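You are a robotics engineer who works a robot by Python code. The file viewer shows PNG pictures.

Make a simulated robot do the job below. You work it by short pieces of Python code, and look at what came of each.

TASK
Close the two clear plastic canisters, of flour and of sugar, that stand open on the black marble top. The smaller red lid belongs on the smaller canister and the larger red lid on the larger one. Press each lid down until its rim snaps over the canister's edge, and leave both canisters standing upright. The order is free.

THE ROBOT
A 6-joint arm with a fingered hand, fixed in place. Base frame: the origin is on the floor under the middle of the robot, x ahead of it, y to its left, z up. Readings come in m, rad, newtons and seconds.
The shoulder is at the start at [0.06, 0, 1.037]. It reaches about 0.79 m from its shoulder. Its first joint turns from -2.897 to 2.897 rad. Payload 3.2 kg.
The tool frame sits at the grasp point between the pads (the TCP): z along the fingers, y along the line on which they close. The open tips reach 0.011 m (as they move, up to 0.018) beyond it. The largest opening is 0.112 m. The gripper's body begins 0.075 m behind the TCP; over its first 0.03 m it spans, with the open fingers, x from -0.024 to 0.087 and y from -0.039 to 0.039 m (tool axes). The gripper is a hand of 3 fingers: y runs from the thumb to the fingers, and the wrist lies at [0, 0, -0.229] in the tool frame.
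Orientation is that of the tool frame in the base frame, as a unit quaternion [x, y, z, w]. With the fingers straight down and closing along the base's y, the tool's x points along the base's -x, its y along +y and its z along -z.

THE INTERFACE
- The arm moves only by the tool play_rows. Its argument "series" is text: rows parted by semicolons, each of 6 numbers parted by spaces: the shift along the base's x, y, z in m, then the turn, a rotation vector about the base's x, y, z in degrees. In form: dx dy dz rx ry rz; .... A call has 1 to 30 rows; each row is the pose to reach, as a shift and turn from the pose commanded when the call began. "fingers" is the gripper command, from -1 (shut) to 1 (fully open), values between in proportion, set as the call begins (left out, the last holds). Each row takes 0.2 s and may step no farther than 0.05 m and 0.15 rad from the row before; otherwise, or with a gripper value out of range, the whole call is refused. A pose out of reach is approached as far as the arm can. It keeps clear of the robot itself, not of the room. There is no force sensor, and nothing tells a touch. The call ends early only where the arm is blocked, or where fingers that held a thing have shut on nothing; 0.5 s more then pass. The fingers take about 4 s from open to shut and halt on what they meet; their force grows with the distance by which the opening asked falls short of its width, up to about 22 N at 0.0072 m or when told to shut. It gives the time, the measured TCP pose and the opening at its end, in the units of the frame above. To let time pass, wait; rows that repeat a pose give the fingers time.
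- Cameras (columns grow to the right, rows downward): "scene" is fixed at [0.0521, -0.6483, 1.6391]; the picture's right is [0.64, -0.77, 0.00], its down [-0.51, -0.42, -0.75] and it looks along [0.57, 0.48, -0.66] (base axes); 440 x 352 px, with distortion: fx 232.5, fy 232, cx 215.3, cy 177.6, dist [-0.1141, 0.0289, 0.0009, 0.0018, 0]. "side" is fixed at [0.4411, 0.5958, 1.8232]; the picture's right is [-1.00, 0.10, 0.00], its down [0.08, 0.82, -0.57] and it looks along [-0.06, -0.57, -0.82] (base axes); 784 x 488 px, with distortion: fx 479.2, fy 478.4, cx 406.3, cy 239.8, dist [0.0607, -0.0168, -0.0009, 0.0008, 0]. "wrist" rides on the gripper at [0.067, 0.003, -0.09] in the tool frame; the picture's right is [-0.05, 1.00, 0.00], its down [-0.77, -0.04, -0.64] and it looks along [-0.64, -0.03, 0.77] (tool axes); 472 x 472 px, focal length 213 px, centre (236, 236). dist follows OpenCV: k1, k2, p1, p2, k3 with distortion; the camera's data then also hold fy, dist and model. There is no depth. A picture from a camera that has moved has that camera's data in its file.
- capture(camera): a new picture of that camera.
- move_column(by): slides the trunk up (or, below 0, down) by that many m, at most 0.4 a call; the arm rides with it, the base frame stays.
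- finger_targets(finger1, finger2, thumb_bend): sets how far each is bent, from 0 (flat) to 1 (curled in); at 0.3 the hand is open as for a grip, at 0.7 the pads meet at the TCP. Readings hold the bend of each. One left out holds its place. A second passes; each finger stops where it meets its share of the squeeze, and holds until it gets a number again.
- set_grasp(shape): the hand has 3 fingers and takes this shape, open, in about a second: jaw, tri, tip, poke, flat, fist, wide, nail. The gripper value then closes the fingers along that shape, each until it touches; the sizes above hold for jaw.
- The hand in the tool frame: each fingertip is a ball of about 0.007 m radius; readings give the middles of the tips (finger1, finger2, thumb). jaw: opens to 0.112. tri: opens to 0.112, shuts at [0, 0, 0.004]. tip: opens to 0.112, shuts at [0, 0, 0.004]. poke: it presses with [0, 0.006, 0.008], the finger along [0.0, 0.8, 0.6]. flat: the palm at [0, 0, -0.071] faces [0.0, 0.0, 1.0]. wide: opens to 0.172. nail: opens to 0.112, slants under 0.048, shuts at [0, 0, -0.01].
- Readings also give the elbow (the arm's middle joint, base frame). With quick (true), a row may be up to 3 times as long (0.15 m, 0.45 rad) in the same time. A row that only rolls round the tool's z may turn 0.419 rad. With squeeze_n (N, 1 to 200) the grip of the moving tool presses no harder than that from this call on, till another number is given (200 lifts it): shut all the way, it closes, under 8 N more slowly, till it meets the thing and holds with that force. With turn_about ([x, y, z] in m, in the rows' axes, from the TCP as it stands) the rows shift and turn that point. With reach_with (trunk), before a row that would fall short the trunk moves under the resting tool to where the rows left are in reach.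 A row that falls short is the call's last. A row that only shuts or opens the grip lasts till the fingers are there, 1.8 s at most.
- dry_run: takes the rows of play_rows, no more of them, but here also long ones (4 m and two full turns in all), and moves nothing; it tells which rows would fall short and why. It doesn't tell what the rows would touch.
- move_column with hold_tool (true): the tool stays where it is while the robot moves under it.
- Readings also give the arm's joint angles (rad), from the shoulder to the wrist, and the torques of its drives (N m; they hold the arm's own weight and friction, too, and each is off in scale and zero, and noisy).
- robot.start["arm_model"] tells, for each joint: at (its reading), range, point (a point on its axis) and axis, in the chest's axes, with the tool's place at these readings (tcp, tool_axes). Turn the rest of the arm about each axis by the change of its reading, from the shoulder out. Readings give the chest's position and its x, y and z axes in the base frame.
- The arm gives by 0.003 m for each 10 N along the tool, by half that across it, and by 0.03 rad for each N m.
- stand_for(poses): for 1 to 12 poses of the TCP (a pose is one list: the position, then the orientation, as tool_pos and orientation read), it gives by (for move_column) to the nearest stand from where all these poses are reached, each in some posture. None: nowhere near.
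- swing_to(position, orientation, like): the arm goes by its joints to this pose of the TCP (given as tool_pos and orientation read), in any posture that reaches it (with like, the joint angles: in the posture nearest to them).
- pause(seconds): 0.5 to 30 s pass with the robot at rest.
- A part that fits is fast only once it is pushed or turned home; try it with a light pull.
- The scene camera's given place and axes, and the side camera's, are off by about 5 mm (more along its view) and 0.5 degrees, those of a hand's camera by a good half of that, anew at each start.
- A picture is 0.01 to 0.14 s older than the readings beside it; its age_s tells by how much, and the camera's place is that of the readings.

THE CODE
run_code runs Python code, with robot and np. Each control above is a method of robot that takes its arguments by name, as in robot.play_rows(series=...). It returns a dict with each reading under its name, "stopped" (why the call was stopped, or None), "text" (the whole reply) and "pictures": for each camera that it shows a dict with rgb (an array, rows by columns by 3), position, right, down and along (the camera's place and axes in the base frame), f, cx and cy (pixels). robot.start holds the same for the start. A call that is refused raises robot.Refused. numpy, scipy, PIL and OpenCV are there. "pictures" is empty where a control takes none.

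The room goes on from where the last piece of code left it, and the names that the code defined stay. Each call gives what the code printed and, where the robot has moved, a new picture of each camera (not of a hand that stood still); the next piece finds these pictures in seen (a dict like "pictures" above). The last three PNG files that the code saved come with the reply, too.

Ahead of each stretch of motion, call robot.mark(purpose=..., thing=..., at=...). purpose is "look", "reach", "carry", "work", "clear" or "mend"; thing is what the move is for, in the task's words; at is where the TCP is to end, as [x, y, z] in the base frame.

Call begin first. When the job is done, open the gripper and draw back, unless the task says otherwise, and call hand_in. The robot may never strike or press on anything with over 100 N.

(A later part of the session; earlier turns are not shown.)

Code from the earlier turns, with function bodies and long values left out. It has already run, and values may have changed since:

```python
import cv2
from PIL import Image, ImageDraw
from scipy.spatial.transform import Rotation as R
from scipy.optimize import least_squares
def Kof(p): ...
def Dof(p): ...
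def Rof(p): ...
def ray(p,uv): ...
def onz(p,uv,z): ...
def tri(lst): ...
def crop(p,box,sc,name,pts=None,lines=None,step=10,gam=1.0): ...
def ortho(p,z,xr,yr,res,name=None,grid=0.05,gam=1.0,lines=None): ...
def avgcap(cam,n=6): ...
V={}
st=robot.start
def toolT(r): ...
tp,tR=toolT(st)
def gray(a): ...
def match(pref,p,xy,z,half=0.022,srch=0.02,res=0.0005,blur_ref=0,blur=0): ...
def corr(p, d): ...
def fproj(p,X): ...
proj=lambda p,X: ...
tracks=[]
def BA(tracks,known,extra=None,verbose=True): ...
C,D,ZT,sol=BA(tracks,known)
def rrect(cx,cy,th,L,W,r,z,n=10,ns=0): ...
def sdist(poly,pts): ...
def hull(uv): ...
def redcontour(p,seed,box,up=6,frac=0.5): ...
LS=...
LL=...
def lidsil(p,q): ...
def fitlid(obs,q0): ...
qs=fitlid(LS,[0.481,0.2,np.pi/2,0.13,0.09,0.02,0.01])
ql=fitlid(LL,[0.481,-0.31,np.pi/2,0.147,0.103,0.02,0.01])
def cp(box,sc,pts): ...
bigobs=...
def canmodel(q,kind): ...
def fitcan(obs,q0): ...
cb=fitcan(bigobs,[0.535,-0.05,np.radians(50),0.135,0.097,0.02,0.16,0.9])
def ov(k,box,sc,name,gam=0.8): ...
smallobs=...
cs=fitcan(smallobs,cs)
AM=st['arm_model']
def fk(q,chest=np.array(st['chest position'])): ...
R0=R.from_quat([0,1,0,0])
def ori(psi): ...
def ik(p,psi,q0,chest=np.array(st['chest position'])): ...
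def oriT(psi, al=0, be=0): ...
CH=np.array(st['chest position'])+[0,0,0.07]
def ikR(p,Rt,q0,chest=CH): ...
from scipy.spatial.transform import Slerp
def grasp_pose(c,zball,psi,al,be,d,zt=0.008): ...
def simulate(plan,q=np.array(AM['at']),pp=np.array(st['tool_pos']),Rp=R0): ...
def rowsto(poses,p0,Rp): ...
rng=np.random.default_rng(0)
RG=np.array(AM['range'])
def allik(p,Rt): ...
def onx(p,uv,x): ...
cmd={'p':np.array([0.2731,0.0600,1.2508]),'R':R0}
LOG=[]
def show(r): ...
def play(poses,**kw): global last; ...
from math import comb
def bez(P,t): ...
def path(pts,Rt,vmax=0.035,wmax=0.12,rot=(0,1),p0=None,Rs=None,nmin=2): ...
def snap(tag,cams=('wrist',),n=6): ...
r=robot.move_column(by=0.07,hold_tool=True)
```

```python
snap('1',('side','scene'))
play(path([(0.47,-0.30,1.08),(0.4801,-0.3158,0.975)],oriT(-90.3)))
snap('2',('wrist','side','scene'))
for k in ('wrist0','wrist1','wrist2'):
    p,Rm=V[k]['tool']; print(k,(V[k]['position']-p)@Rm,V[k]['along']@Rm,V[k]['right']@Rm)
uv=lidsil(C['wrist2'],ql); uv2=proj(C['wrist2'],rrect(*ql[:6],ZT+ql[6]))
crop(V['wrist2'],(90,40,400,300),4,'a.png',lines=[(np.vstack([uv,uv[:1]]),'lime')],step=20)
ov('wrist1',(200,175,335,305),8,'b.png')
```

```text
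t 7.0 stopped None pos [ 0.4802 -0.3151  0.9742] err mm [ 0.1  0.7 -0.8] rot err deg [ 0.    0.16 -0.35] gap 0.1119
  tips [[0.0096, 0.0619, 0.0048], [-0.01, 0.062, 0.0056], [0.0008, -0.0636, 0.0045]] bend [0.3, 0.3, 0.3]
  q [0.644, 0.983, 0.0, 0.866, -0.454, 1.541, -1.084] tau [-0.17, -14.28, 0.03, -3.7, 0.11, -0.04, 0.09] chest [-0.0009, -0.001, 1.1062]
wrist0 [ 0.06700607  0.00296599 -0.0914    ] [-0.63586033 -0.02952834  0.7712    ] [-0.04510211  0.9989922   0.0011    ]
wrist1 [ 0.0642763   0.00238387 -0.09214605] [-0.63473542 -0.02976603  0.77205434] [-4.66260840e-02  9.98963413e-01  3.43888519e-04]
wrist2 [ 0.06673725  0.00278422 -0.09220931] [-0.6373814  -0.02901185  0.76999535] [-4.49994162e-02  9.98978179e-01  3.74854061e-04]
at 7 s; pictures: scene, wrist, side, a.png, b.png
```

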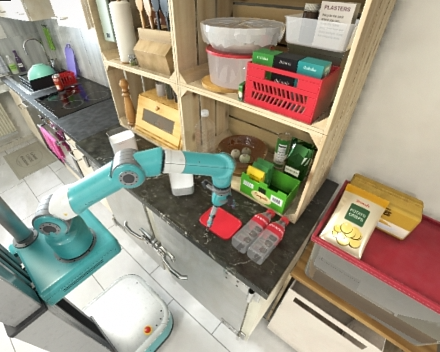

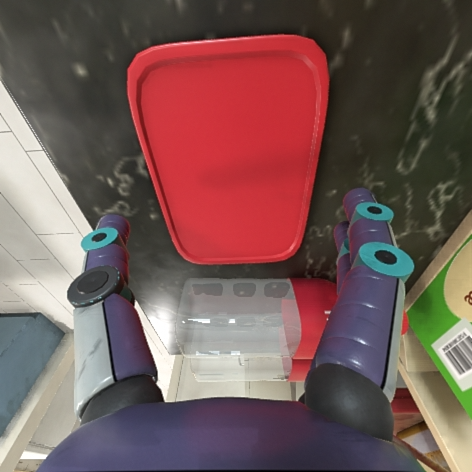

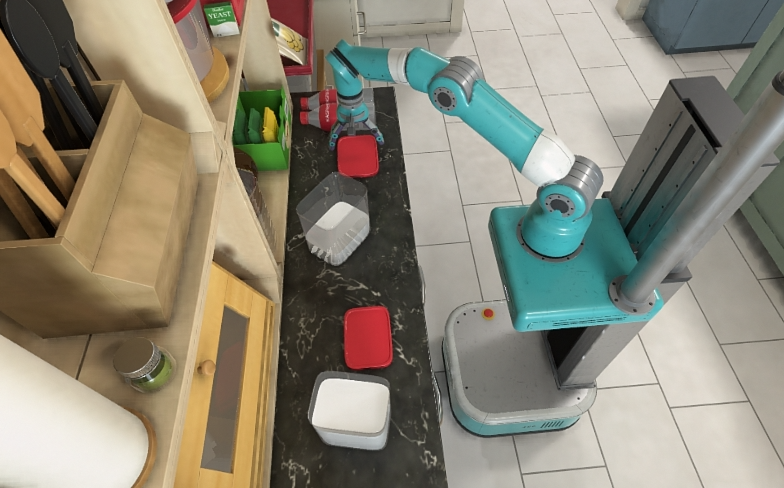

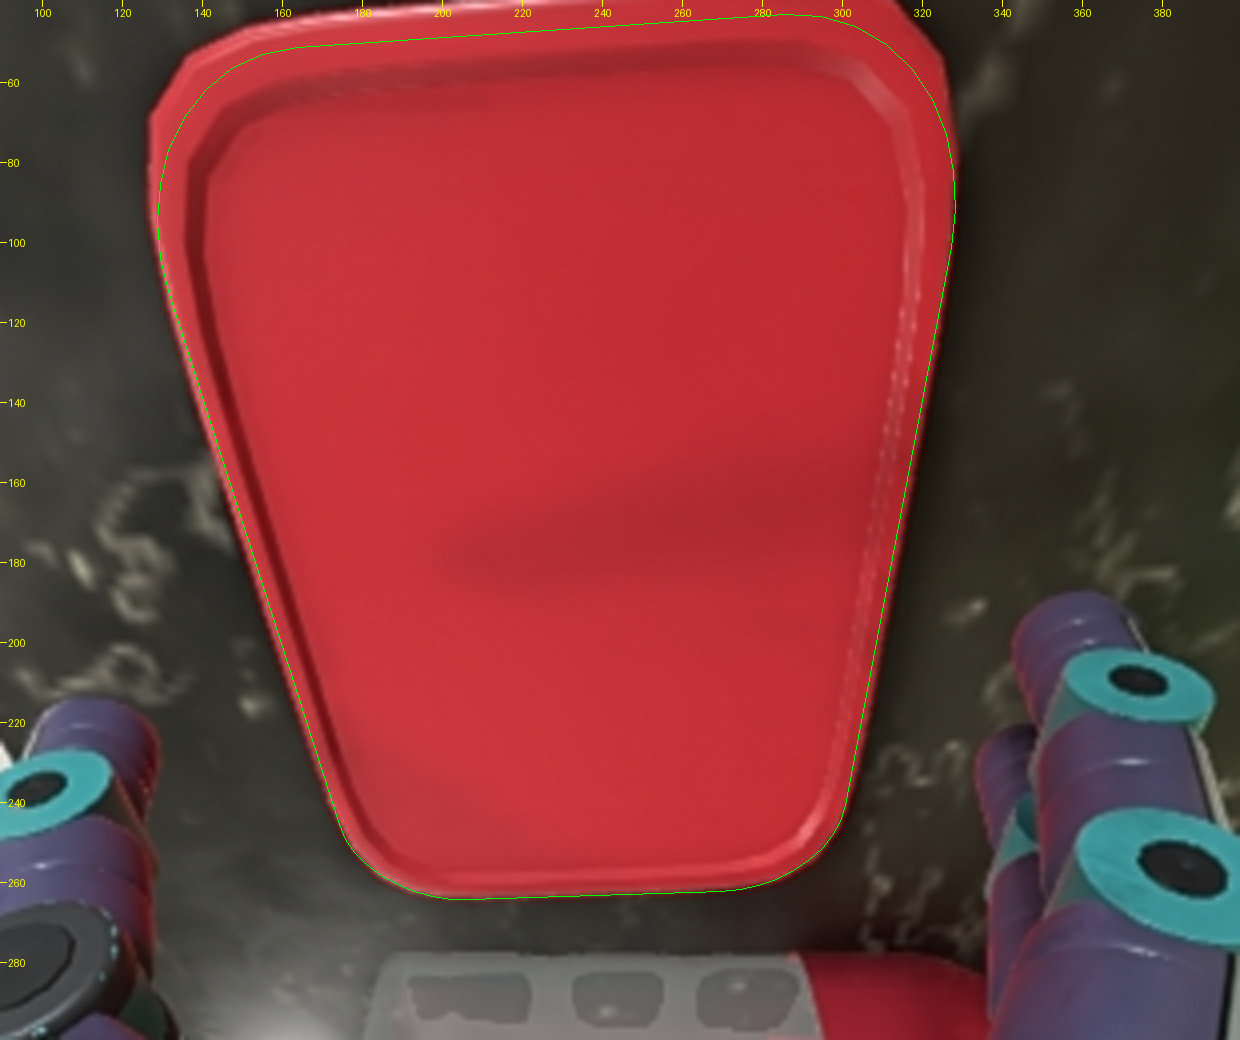

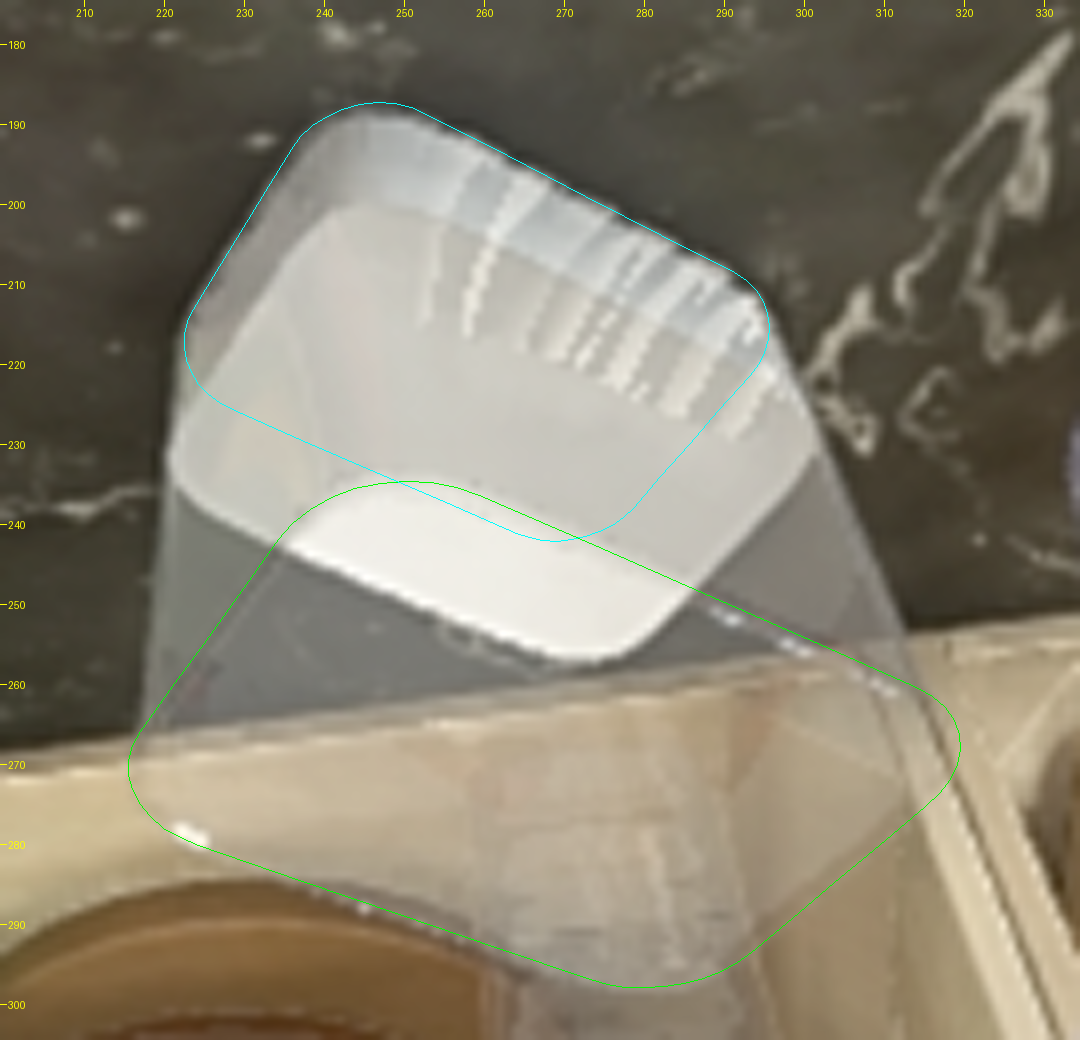

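```python
def handmask():
    m=np.zeros((472,472),np.uint8)
    cv2.fillPoly(m,[np.array([(25,472),(70,420),(62,285),(78,230),(100,208),(135,215),(140,300),(170,395),(298,392),(330,290),(328,220),(345,182),(375,182),(400,208),(418,265),(402,430),(440,472)])],1)
    return m
HM=handmask()
def occl(k,xy,half):
    p=C[k]; g=np.linspace(-half,half,7); X=np.array([[xy[0]+a,xy[1]+b,ZT] for a in g for b in g])
    if ((X-p['position'])@p['along']).min()<0.03: return True
    uv=proj(p,X); h,w=p['rgb'].shape[:2]
    if uv.min()<2 or uv[:,0].max()>w-3 or uv[:,1].max()>h-3: return True
    if p['cam']=='wrist' and HM[uv[:,1].astype(int),uv[:,0].astype(int)].any(): return True
    px=p['rgb'][uv[:,1].astype(int),uv[:,0].astype(int)].astype(int)
    if ((px[:,0]-px[:,1])>50).any(): return True
    for q in (cb,cs):
        XX=np.vstack([canmodel(q,'rim'),canmodel(q,'base')])
        if ((XX-p['position'])@p['along']).min()>0.01 and (sdist(hull(proj(p,XX)),uv)<2).any(): return True
    return False
# candidate features from the side picture
O=gray(ortho(C['side0'],ZT,(0.375,0.645),(-0.5,0.45),0.001,grid=None))
cand=cv2.goodFeaturesToTrack(np.minimum(O,130),400,0.002,22,blockSize=15)[:,0]
cand=[(0.645-r*0.001,0.45-c*0.001) for c,r in cand]
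cand=[f for f in cand if 0.381<f[0]<0.638 and not occl('side0',f,0.018) and not (f[1]<-0.385 and f[0]>0.405)]
print(len(cand))
TR={i:dict(kind='top',xy=np.array(f),obs={'side0':proj(C['side0'],[*f,ZT])[0]}) for i,f in enumerate(cand)}
def addview(k,th=0.9,srch=0.006):
    n=0;dd=[]
    for i,t in TR.items():
        f=onz(C['side0'],t['obs']['side0'],ZT)[0][:2]
        if occl(k,f,0.018): continue
        gs=lambda kk:np.linalg.norm(C[kk]['position']-[*f,ZT])/C[kk]['f']
        a,b=gs('side0'),gs(k); bl=0.55*np.sqrt(abs(a*a-b*b))
        q,sc=match(C['side0'],C[k],f,ZT,half=0.016,srch=srch,blur=bl if a>b else 0,blur_ref=bl if b>a else 0)
        if q is not None and sc>th: t['obs'][k]=proj(C[k],[*q,ZT])[0]; n+=1; dd.append(q-f)
    print(k,n,np.round(np.mean(dd,0)*1000,1) if n else '',np.round(np.std(dd,0)*1000,1) if n else '')
for k in ('wrist0','wrist1','wrist2','scene0'): addview(k,th=0.88)
crop(V['side1'],(395,120,450,180),14,'a.png',pts=proj(C['side1'],np.array([[0.01,0.063,0.004],[-0.01,0.063,0.004],[0,-0.064,0.003]])@V['side1']['tool'][1].T+V['side1']['tool'][0]))
crop(V['side2'],(320,100,395,185),12,'b.png',pts=proj(C['side2'],np.array([[0.01,0.063,0.004],[-0.01,0.063,0.004],[0,-0.064,0.003]])@V['side2']['tool'][1].T+V['side2']['tool'][0]))
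ims=[ortho(C[c],ZT,(0.35,0.67),(-0.5,-0.18),0.0005,gam=0.7) for c in ('side0','wrist2')]
Image.fromarray(np.hstack(ims)).save('c.png')
```

```text
81
wrist0 56 [ 0.  -0.1] [0.2 0.2]
wrist1 37 [1.4 0.1] [0.2 0.5]
wrist2 2 [0.1 1.4] [1.4 0.2]
scene0 41 [0.2 0.2] [0.6 0.7]
at 7 s; pictures: a.png, b.png, c.png
```

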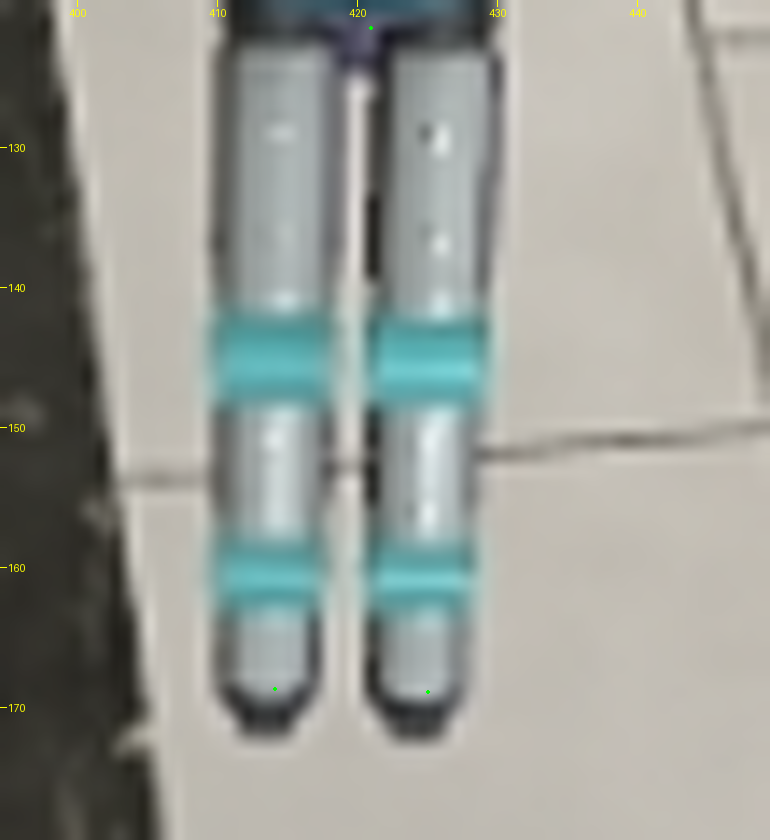

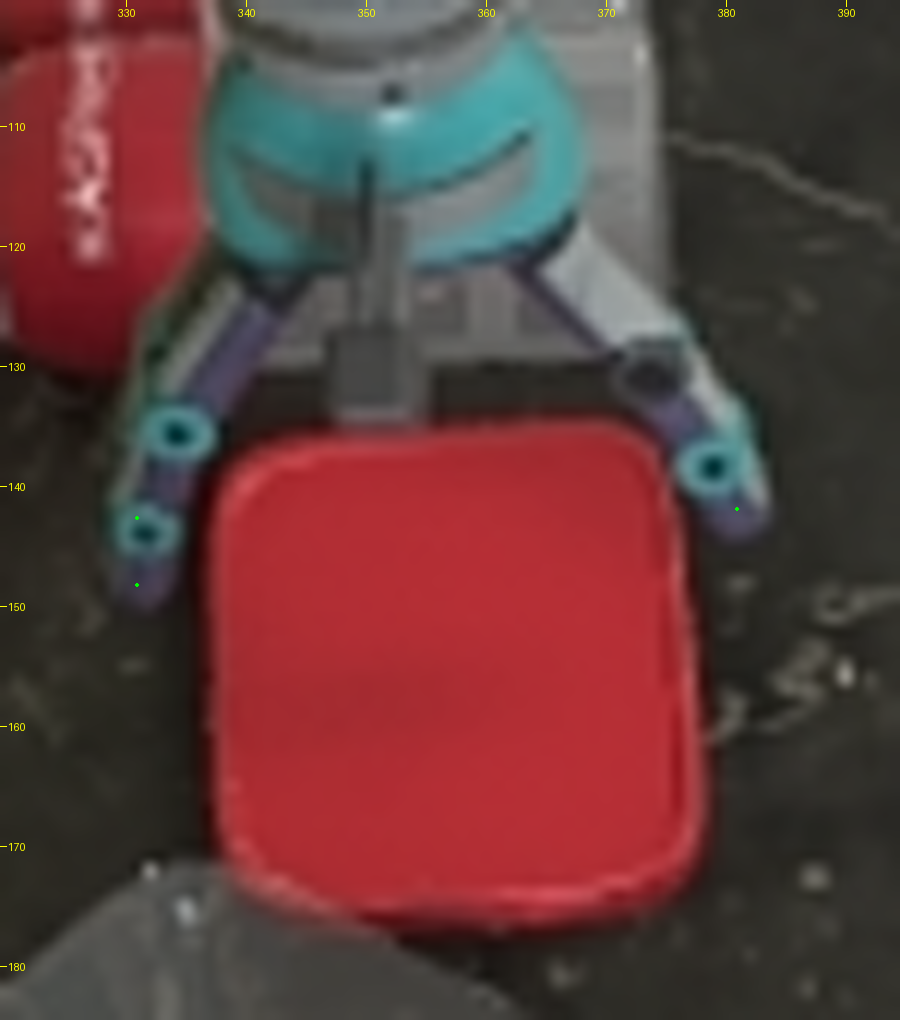

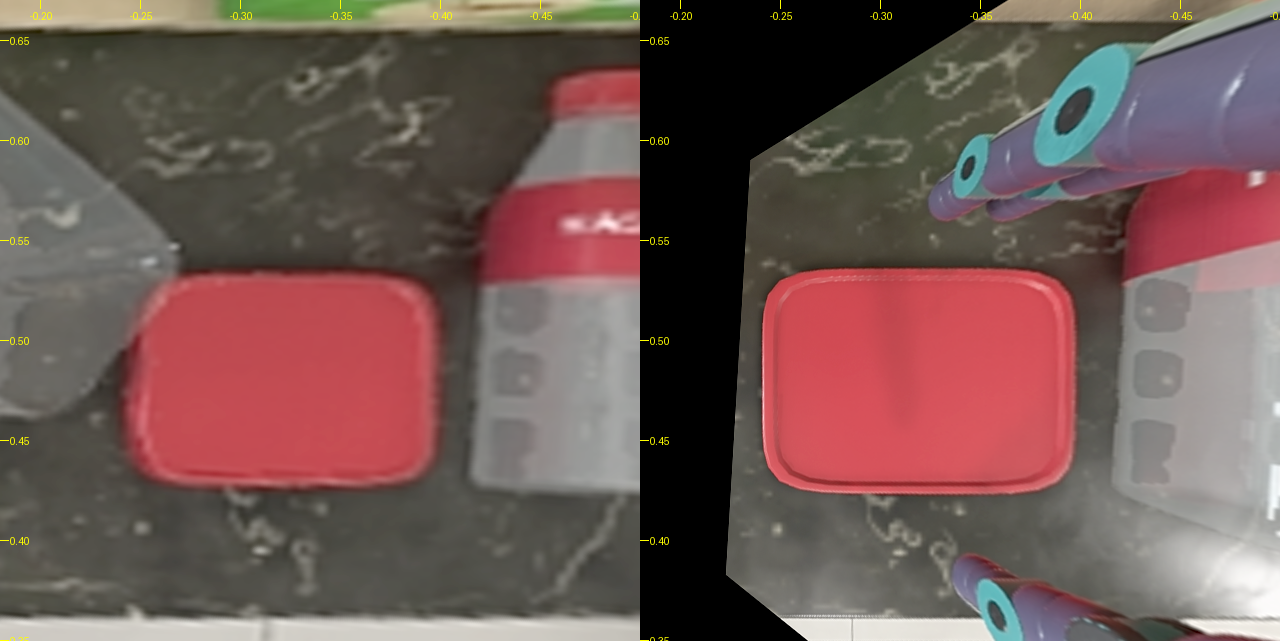

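```python
MP=np.array([0.067,0.003,-0.0902])
MR=np.mean([Rof(V[k])@V[k]['tool'][1] for k in ('wrist0','wrist1','wrist2')],0); U,_,Vt=np.linalg.svd(MR); MR=U@Vt
def fuse(k,c=None):
    v=V[k]
    if 'raw' not in v: v['raw']=(v['position'].copy(),Rof(v))
    Rc=R.from_matrix((MR.T@v['raw'][1]).T); p,Rm=v['tool']
    Rs=[Rc,R.from_matrix(Rm)]; Rf=R.concatenate(Rs).mean()
    ps=[v['raw'][0]-Rc.apply(MP),p]+([c] if c is not None else [])
    pf=np.mean(ps,0); v['fused']=(pf,Rf)
    v['position']=pf+Rf.apply(MP); v['right'],v['down'],v['along']=MR@Rf.as_matrix().T
    print(k,np.round(pf,4),[np.round((x-pf)*1000,1) for x in ps])
fuse('wrist0'); fuse('wrist1',LOG[0][0]['p']); fuse('wrist2',LOG[1][0]['p'])
for c_,r_ in LOG: print('fk',np.round(fk(r_['joint angles'],np.array(r_['chest position']))[0],4))
NT=np.array([[0.01,0.063,0.004],[-0.01,0.063,0.004],[0,-0.064,0.003]])
def wt(k): p,Rf=V[k]['fused']; return p+Rf.apply(NT)
t0,t1,t2=wt('wrist0'),wt('wrist1'),wt('wrist2')
known=[('wrist0',t0[0],(357.5,201.5),2.5),('wrist0',t0[1],(346,232.5),2.5),('wrist0',t0[2],(114.5,227),2.5),
('side0',t0[0],(488.9,197.6),1.),('side0',t0[1],(476.7,198.3),1.),('side0',t0[2],(468.4,141),1.),
('scene0',t0[0],(80.3,133.8),.7),('scene0',t0[1],(85.7,131.2),.7),('scene0',t0[2],(100,146),.7),
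('side0',t1[0],(424.1,168.7),.7),('side0',t1[1],(413.5,168.5),.7),('side0',t2[0],(331.4,147.5),.6),('side0',t2[2],(381.2,141.6),.6)]
for f in [(0.592,-0.265),(0.592,-0.295),(0.628,-0.335),(0.40,-0.305),(0.397,-0.32),(0.61,-0.3)]:
    TR[len(TR)]=dict(kind='top',xy=np.array(f),obs={'side0':proj(C['side0'],[*f,ZT])[0]})
for k in ('wrist0','wrist1','wrist2'): C[k]=corr(V[k],D['wrist'])
for k in ('wrist0','wrist1','wrist2','scene0'): addview(k,th=0.85)
floor=[t for t in tracks if t['kind']=='floor']
def runBA():
    global C,D,ZT,sol
    C,D,ZT,sol=BA([t for t in TR.values() if len(t['obs'])>1]+floor,known)
runBA()
LL['wrist2']=redcontour(V['wrist2'],(230,150),(115,25,340,272),up=3,frac=0.4)[::3]
LL['wrist1']=redcontour(V['wrist1'],(130,205),(70,180,175,248),frac=0.4); c=LL['wrist1']; LL['wrist1']=c[HM[c[:,1].astype(int),c[:,0].astype(int)]==0]
LS['wrist1']=redcontour(V['wrist1'],(410,168),(355,130,462,205),frac=0.4); c=LS['wrist1']; LS['wrist1']=c[HM[c[:,1].astype(int),c[:,0].astype(int)]==0]
ql=fitlid(LL,ql); qs=fitlid(LS,qs)
def lidov(k,q,box,sc,name,gam=0.6):
    L=[]
    for z,col in ((ZT,'cyan'),(ZT+q[6],'lime')):
        uv=proj(C[k],rrect(*q[:6],z)); L.append((np.vstack([uv,uv[:1]]),col))
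    crop(V[k],box,sc,name,lines=L,gam=gam)
lidov('wrist1',qs,(355,130,462,205),11,'a.png'); lidov('side0',ql,(328,128,388,184),16,'b.png'); lidov('wrist2',ql,(115,25,340,272),4,'c.png')
```

```text
wrist0 [0.2732 0.0599 1.2514] [array([-0. , -0. ,  0.6]), array([ 0. ,  0. , -0.6])]
wrist1 [ 0.3496 -0.0702  1.1905] [array([ 1. , -0.6,  1.2]), array([-1.4,  0.4, -0.6]), array([ 0.4,  0.2, -0.5])]
wrist2 [ 0.4801 -0.3155  0.9752] [array([-0.1, -0. ,  1.2]), array([ 0.1,  0.4, -1. ]), array([-0. , -0.3, -0.2])]
fk [ 0.3479 -0.0713  1.1896]
fk [ 0.4787 -0.3166  0.9742]
wrist0 58 [-0.3 -0. ] [0.2 0.3]
wrist1 42 [0.  0.8] [0.2 0.2]
wrist2 4 [0.1 1.9] [0.6 0.2]
scene0 49 [0.2 0.1] [0.6 0.8]
side [ 0.33 -0.17  0.18] [ 3.6  1.1 -2.2] sd [0.07 0.07 0.1 ] [1.5 1.2 1.9]
scene [-0.56 -0.18 -0.31] [ 2.3 -3.6  3.3] sd [0.09 0.11 0.08] [1.7 1.6 1.5]
wrist [-0.05 -0.01  0.1 ] [ 2.4 -0.7  2.5] sd [0.09 0.1  0.1 ] [0.6 0.6 0.7]
ztop 0.9264849567650794 0.000732387270158178 xy sd [0.00097252 0.0008593 ] rms 0.2567032267222941
wrist0 [ 0.8 -1.3]
wrist0 [ 0.7 -0.5]
wrist0 [-2.   0.2]
side0 [ 0.1 -0.2]
side0 [-0.4  0.1]
side0 [0.6 0.1]
scene0 [-0.   0.1]
scene0 [0.  0.3]
scene0 [ 0.9 -0.3]
side0 [ 0.2 -0.1]
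side0 [-0.2 -0.1]
side0 [-0.4  0.2]
side0 [-0.  -0.1]
[ 0.4806 -0.3138  1.5706  0.1435  0.1029  0.0239  0.0092] 89.98837043243007 rms 0.4530033301795113 {'side0': np.float64(-0.1), 'scene0': np.float64(-0.15), 'wrist0': np.float64(-0.12), 'wrist2': np.float64(-0.1), 'wrist1': np.float64(0.22)}
[0.4801 0.1959 1.5741 0.1268 0.0914 0.0216 0.0107] 90.1907171750539 rms 0.36631775377130454 {'side0': np.float64(0.11), 'scene0': np.float64(-0.28), 'wrist0': np.float64(-0.09), 'wrist1': np.float64(-0.07)}
at 7 s; pictures: a.png, b.png, c.png
```

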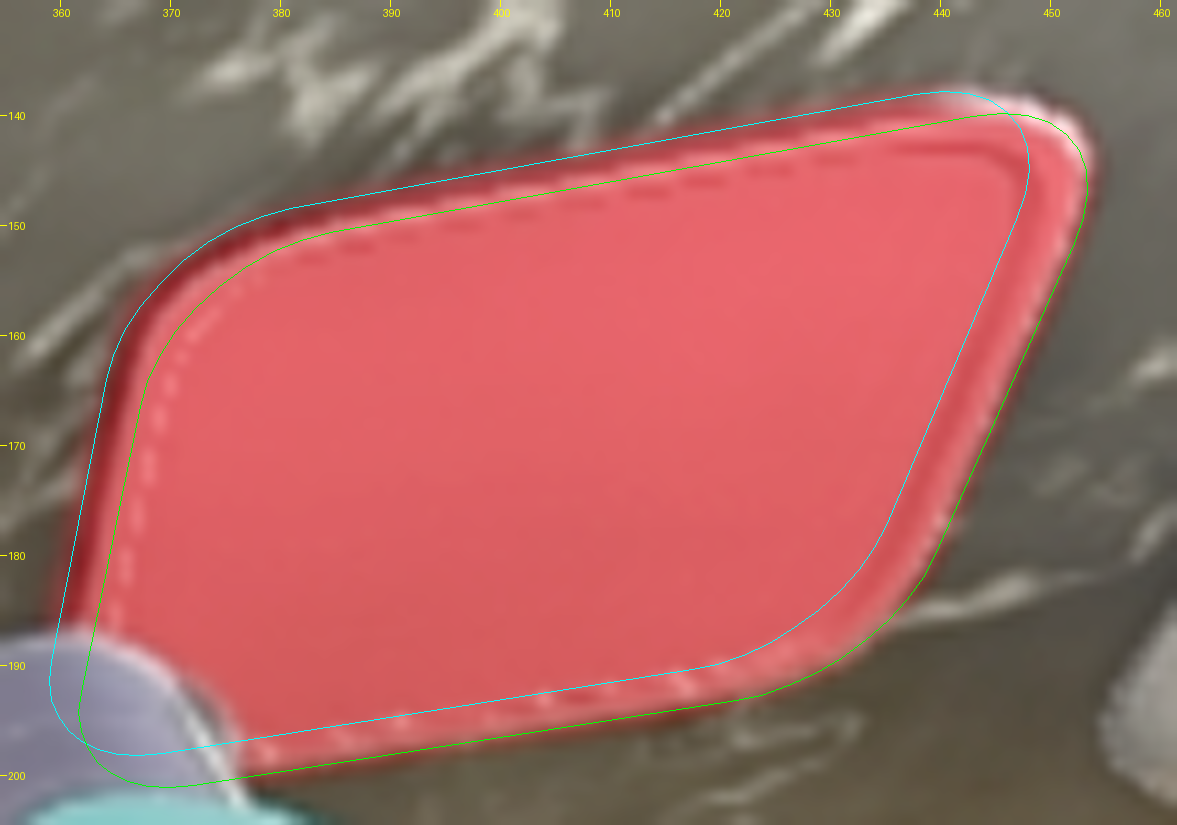

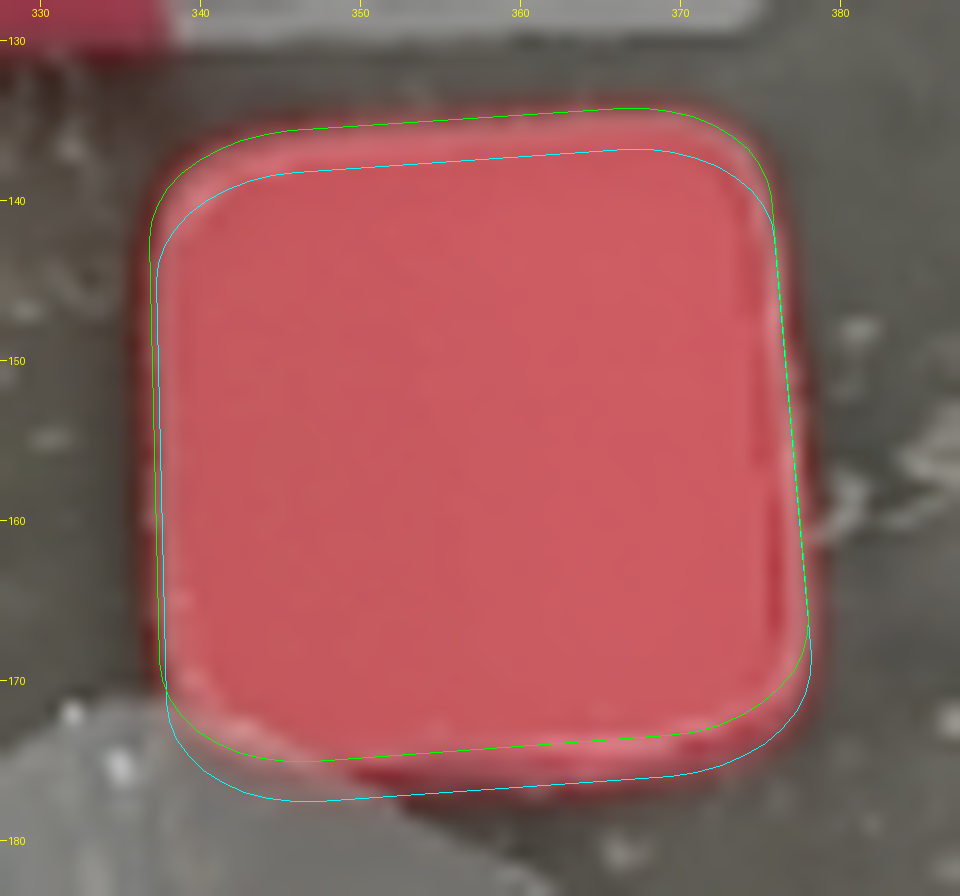

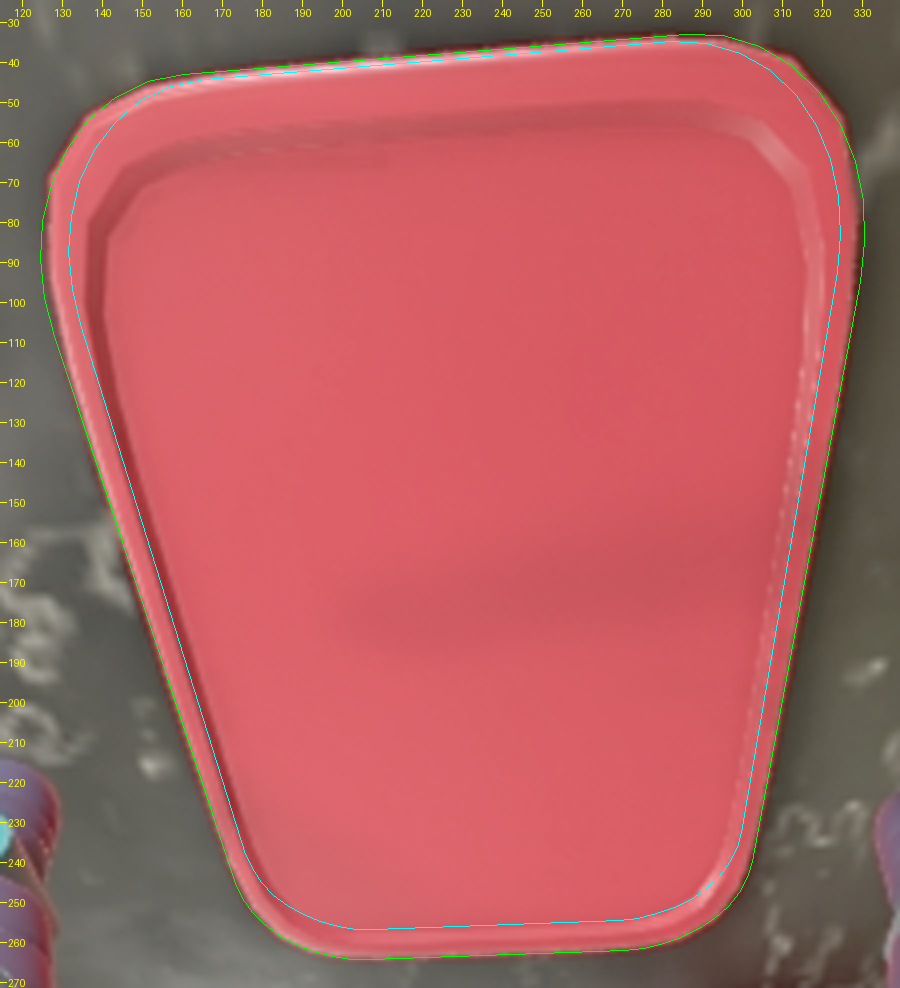

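```python
play(path([(0.4808,-0.314,0.955),(0.4808,-0.314,0.9388)],oriT(-90),vmax=0.016))
snap('3'); fuse('wrist3',cmd['p'])
play([(cmd['p'],cmd['R'])],fingers=-1)
snap('4',('wrist','side')); fuse('wrist4',cmd['p'])
Image.fromarray(np.hstack([V['wrist3']['rgb'],V['wrist4']['rgb']])).resize((1652,826),Image.BICUBIC).save('a.png')
crop(V['side4'],(320,110,395,185),12,'b.png')
```

```text
t 8.2 stopped None pos [ 0.4799 -0.3142  0.9379] err mm [-0.9 -0.2 -0.9] rot err deg [-0.08  0.08 -0.  ] gap 0.1119
  tips [[0.0096, 0.0619, 0.0048], [-0.01, 0.062, 0.0056], [0.0008, -0.0636, 0.0045]] bend [0.3, 0.3, 0.3]
  q [0.641, 1.018, 0.0, 0.932, -0.405, 1.41, -1.042] tau [-0.02, -13.51, 0.16, -4.0, 0.08, -0.07, 0.07] chest [-0.0009, -0.001, 1.1062]
wrist3 [ 0.4805 -0.3141  0.9392] [array([ 0.3, -0.1,  1.6]), array([-0.6, -0.1, -1.3]), array([ 0.3,  0.1, -0.4])]
t 9.3 stopped None pos [ 0.4799 -0.3143  0.9381] err mm [-0.9 -0.3 -0.7] rot err deg [-0.08  0.08 -0.16] gap 0.1029
  tips [[0.0099, 0.0564, 0.0051], [-0.0105, 0.0561, 0.0044], [0.0002, -0.0573, 0.0049]] bend [0.34, 0.34, 0.33]
  q [0.641, 1.018, 0.0, 0.932, -0.405, 1.412, -1.042] tau [-0.34, -13.72, 0.05, -4.01, -0.04, 0.11, 0.04] chest [-0.0009, -0.001, 1.1062]
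wrist4 [ 0.4805 -0.3142  0.9393] [array([ 0.3, -0.1,  1.7]), array([-0.6, -0.1, -1.2]), array([ 0.3,  0.2, -0.5])]
at 9 s; pictures: scene, wrist, side, a.png, b.png
```

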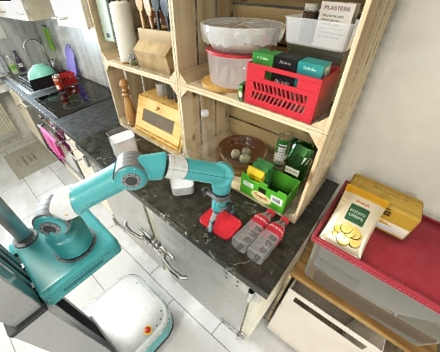

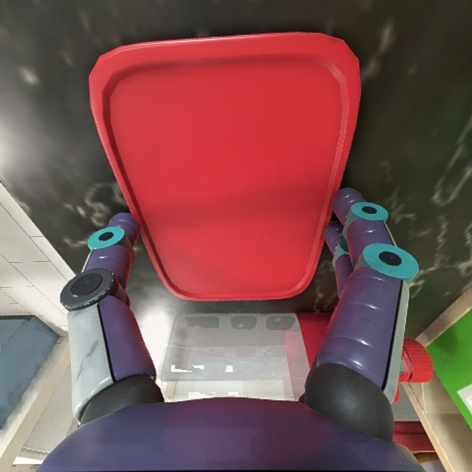

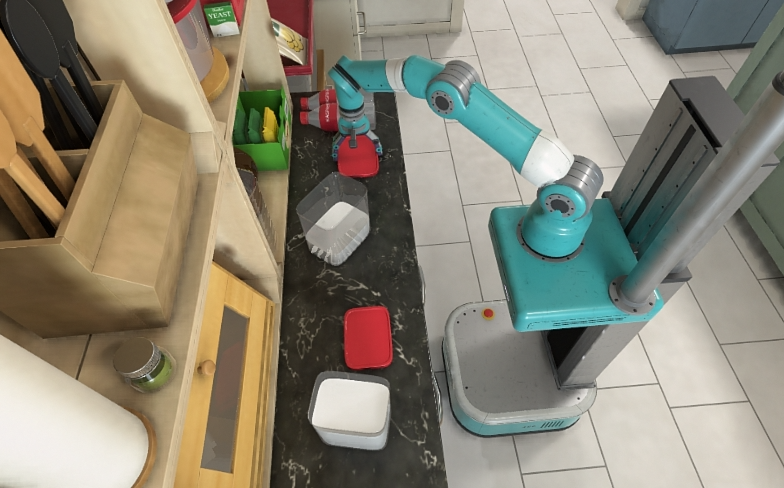

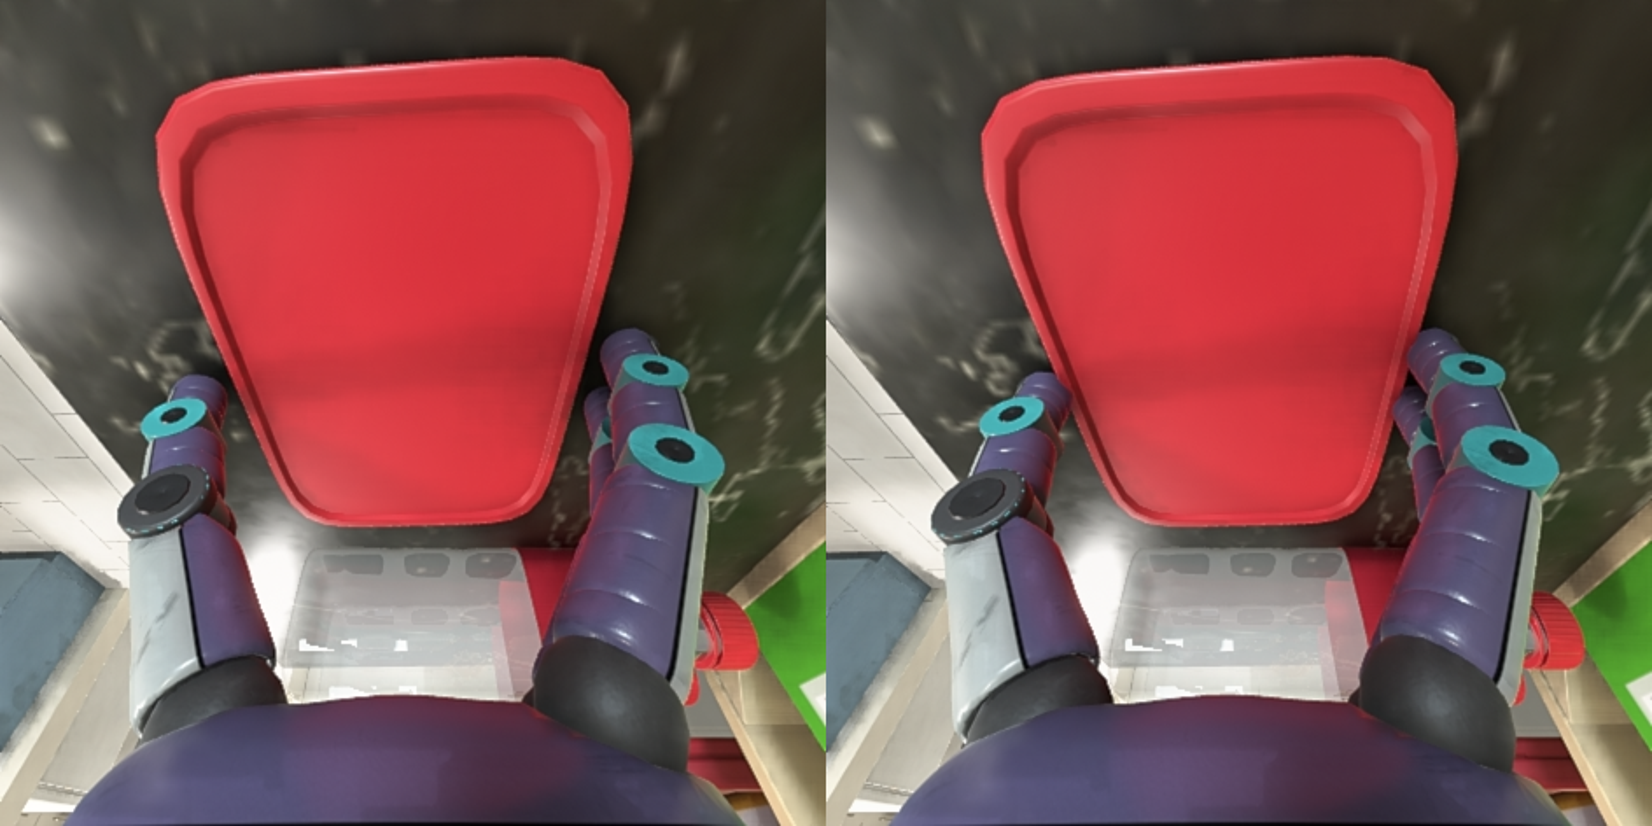

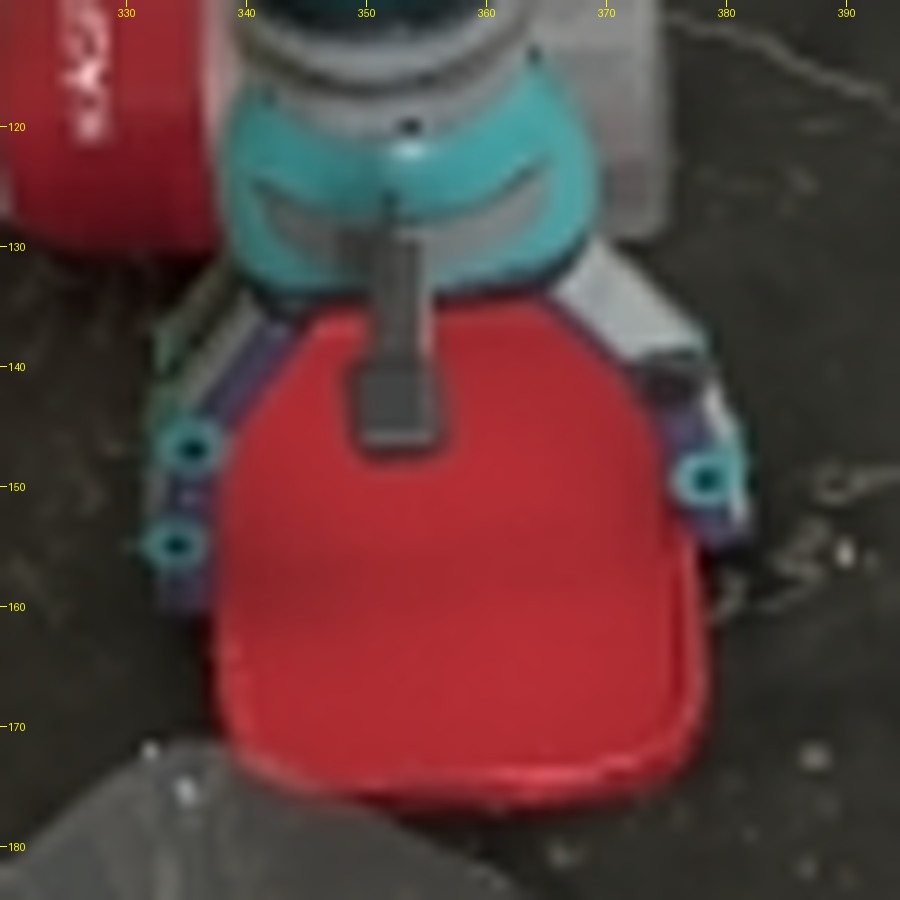

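```python
for k in ('wrist3','wrist4'): C[k]=corr(V[k],D['wrist'])
addview('wrist3',th=0.8)
runBA()
LL['wrist3']=redcontour(V['wrist3'],(230,150),(80,20,370,308),up=3,frac=0.4)[::4]
ql=fitlid(LL,ql)
bigobs+= [('wrist1','rim',cp((200,175),8,[(283,543),(310,510),(360,488),(410,484),(470,495),(560,535),(680,591),(730,613),(800,645),(880,682),(185,838),(250,868),(365,912),(460,942),(530,975)])),
('wrist1','base',cp((200,175),8,[(380,113),(430,123),(520,168),(640,232),(740,282),(300,150),(240,245)]))]
cb=fitcan(bigobs,cb); cs=fitcan(smallobs,cs)
for k,kind,c in bigobs: print(k,kind,np.round(sdist(proj(C[k],canmodel(cb,kind)),c),1))
for k,kind,c in smallobs: print(k,kind,np.round(sdist(proj(C[k],canmodel(cs,kind)),c),1))
def rimortho(q,ks,name,dz=0,res=0.0004,gam=0.9,h=0.1):
    m=canmodel(q,'rim'); m=np.vstack([m,m[:1]])
    ims=[ortho(C[k],ZT+q[6]+dz,(q[0]-h,q[0]+h),(q[1]-h,q[1]+h),res,gam=gam,lines=[(m[i:i+2],'lime') for i in range(0,len(m)-1,2)],grid=0.02) for k in ks]
    if len(ims)==4: a=np.vstack([np.hstack(ims[:2]),np.hstack(ims[2:])])
    else: a=np.hstack(ims)
    Image.fromarray(a).save(name)
rimortho(cb,['side0','wrist0','wrist1','scene0'],'a.png',res=0.00035)
```

```text
wrist3 0  
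side [ 0.33 -0.17  0.18] [ 3.6  1.1 -2.2] sd [0.07 0.07 0.1 ] [1.5 1.2 1.9]
scene [-0.56 -0.18 -0.31] [ 2.3 -3.6  3.3] sd [0.09 0.11 0.08] [1.7 1.6 1.5]
wrist [-0.05 -0.01  0.1 ] [ 2.4 -0.7  2.5] sd [0.09 0.1  0.1 ] [0.6 0.6 0.7]
ztop 0.9264849567650794 0.000732387270158178 xy sd [0.00097252 0.0008593 ] rms 0.2567032267222941
wrist0 [ 0.8 -1.3]
wrist0 [ 0.7 -0.5]
wrist0 [-2.   0.2]
side0 [ 0.1 -0.2]
side0 [-0.4  0.1]
side0 [0.6 0.1]
scene0 [-0.   0.1]
scene0 [0.  0.3]
scene0 [ 0.9 -0.3]
side0 [ 0.2 -0.1]
side0 [-0.2 -0.1]
side0 [-0.4  0.2]
side0 [-0.  -0.1]
[ 0.4806 -0.3143  1.5711  0.1441  0.1031  0.0238  0.0084] 90.01908984996959 rms 0.6325977978205493 {'side0': np.float64(-0.11), 'scene0': np.float64(-0.16), 'wrist0': np.float64(-0.13), 'wrist2': np.float64(0.27), 'wrist1': np.float64(0.23), 'wrist3': np.float64(-0.39)}
[ 0.5314 -0.0541  0.8749  0.14    0.1003  0.0229  0.1413  0.9401] 50.1286282859032 rms 0.45110119005155686
[ 0.5078  0.3575 -0.2155  0.1227  0.0884  0.0204  0.1314  0.9526] -12.348757105445744 rms 0.5500507404261326
side0 rim [ 0.4  0.2 -0.3  0.2  0.5  0.2 -0.4 -0.7 -0.5 -0.4 -0.6 -0.2  0.7  0.8
  0.5  0.1  0.1 -0.4 -0.   0.5  0.2]
side0 base [-0.  -0.1 -0.1 -0.1 -0.1  0.7  0.4  0.8  1. ]
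scene0 base [-0.2  0.1  0.2  0.1  0.1]
wrist0 base [-0.4  0.1 -0.2 -0.1 -0.   0.1]
wrist0 rim [-1.7 -0.8  0.6 -0.2 -0.2]
wrist1 rim [-0.1  0.5  0.4  0.1  0.1  0.1 -0.2 -0.1 -0.2 -0.3 -0.8  0.   0.5  0.1
  1.1]
wrist1 base [-0.6 -0.2  0.  -0.1  0.2 -0.2 -0.2]
side0 rim [-0.3 -0.   0.1  0.1 -0.  -0.5 -0.1 -0.3  0.2  0.3 -0.   0.2  0.  -0.2
 -0.1 -0.7 -0.1  0.5  0.3 -0.2  0.2  0.3 -0.8 -0.6]
side0 base [ 0.1  0.1 -0.2 -0.6 -0.4  0.1]
scene0 base [ 0.2  0.2  0.1  0.1 -0. ]
scene0 rim [ 0.3 -0.8 -0.3 -0.1]
wrist0 rim [-0.1  0.1  0.8  1.1  0.5 -0.1  2.7]
wrist0 base [ 0.7  0.7 -0.4]
at 9 s; pictures: a.png
```

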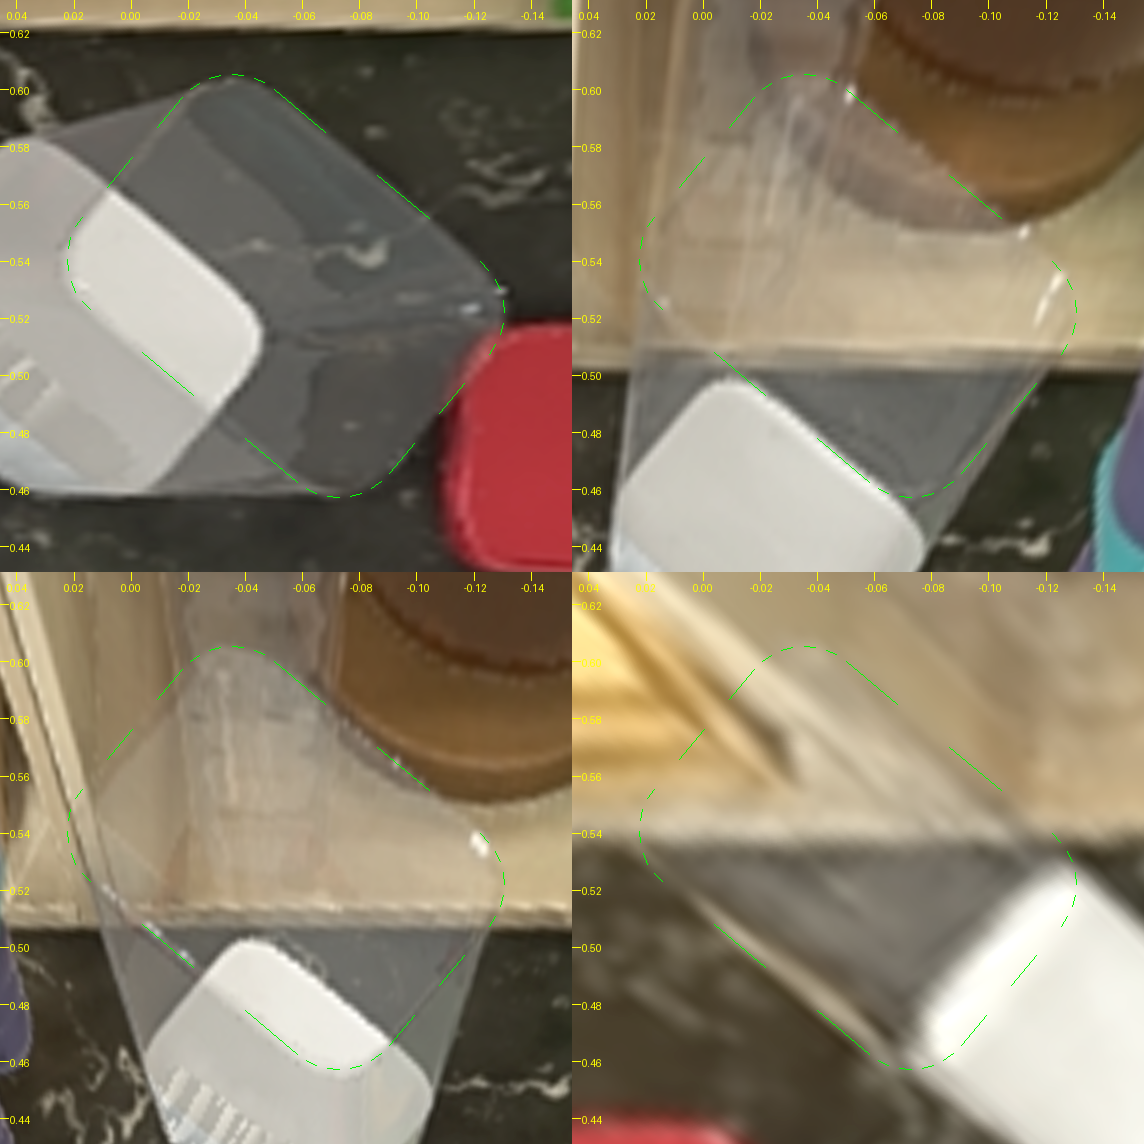

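```python
def lid_clear(poses,L,W,r,off,q,Rl=R.identity()):
    # least height of the lid's underside over the rim while they overlap in plan
    rim=rrect(q[0],q[1],q[2],q[3]+0.03,q[4]+0.03,q[5],0)[:,:2]; out=[]
    loc=Rl.apply(rrect(0,0,0,L,W,r,0,ns=3))+off
    for p,Rt in poses:
        X=p+Rt.apply(loc); d=sdist(rim,X[:,:2]); w=p+Rt.apply([0,0,-0.2288])
        out.append((np.round(p,3).tolist(),round(float(np.linalg.norm(w-CH-[0.06,0,0])),3),round(float((X[d<0,2]-ZT-q[6]).min()),3) if (d<0).any() else None))
    return out
psiB=np.degrees(cb[2])-180
uB=np.array([np.cos(cb[2]),np.sin(cb[2]),0]); vB=np.array([np.sin(cb[2]),-np.cos(cb[2]),0])
stop1=np.array([cb[0],cb[1],1.101])-0.035*uB+0.026*vB
ps=path([(0.4808,-0.314,1.05),(0.475,-0.27,1.135),stop1],oriT(psiB),vmax=0.03,rot=(0.15,1))
cl=lid_clear(ps,0.144,0.103,0.023,[0,0,0.013],cb)
for o in cl: print(o)
dr=robot.dry_run(series=rowsto(ps,cmd['p'],cmd['R']))['text']; print(dr)
if dr.startswith('every') and min(o[2] for o in cl if o[2] is not None)>0.012:
    robot.mark(purpose='carry',thing='the larger red lid onto the larger canister',at=[0.531,-0.054,1.075])
    play(ps)
    snap('5',('wrist','side','scene')); fuse('wrist5',cmd['p']); C['wrist5']=corr(V['wrist5'],D['wrist'])
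    uv=proj(C['wrist5'],canmodel(cb,'rim'))
    crop(V['wrist5'],(0,0,472,330),3,'a.png',lines=[(np.vstack([uv,uv[:1]]),'lime')],pts=LL['wrist3'],step=20)
```

```text
([0.481, -0.314, 0.951], 0.53, None)
([0.481, -0.312, 0.974], 0.533, None)
([0.481, -0.308, 1.003], 0.536, None)
([0.481, -0.299, 1.031], 0.539, None)
([0.482, -0.286, 1.057], 0.541, None)
([0.485, -0.266, 1.078], 0.541, None)
([0.49, -0.242, 1.094], 0.539, None)
([0.496, -0.215, 1.103], 0.536, 0.023)
([0.503, -0.187, 1.108], 0.533, 0.027)
([0.511, -0.159, 1.108], 0.531, 0.028)
([0.519, -0.131, 1.106], 0.529, 0.026)
([0.526, -0.109, 1.103], 0.529, 0.022)
([0.529, -0.098, 1.101], 0.529, 0.02)
every row is in reach
fingertips at the last pose, as now bent (base frame): [[0.578, -0.126, 1.096], [0.565, -0.141, 1.096], [0.485, -0.061, 1.096]]
t 12.4 stopped None pos [ 0.5284 -0.0964  1.102 ] err mm [-0.5  1.2  1. ] rot err deg [-0.05  0.1  -0.07] gap 0.101
  tips [[0.0099, 0.0564, 0.0051], [-0.0105, 0.0561, 0.0044], [-0.001, -0.0565, 0.0037]] bend [0.35, 0.35, 0.34]
  q [0.202, 0.702, 0.0, 0.923, -0.581, 1.836, -0.084] tau [0.05, -11.9, 0.05, -4.15, 0.0, 0.06, 0.04] chest [-0.001, -0.001, 1.1062]
wrist5 [ 0.5292 -0.0967  1.102 ] [array([1. , 0.6, 0.9]), array([-0.8,  0.3,  0. ]), array([-0.2, -0.9, -1. ])]
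at 12 s; pictures: scene, wrist, side, a.png
```

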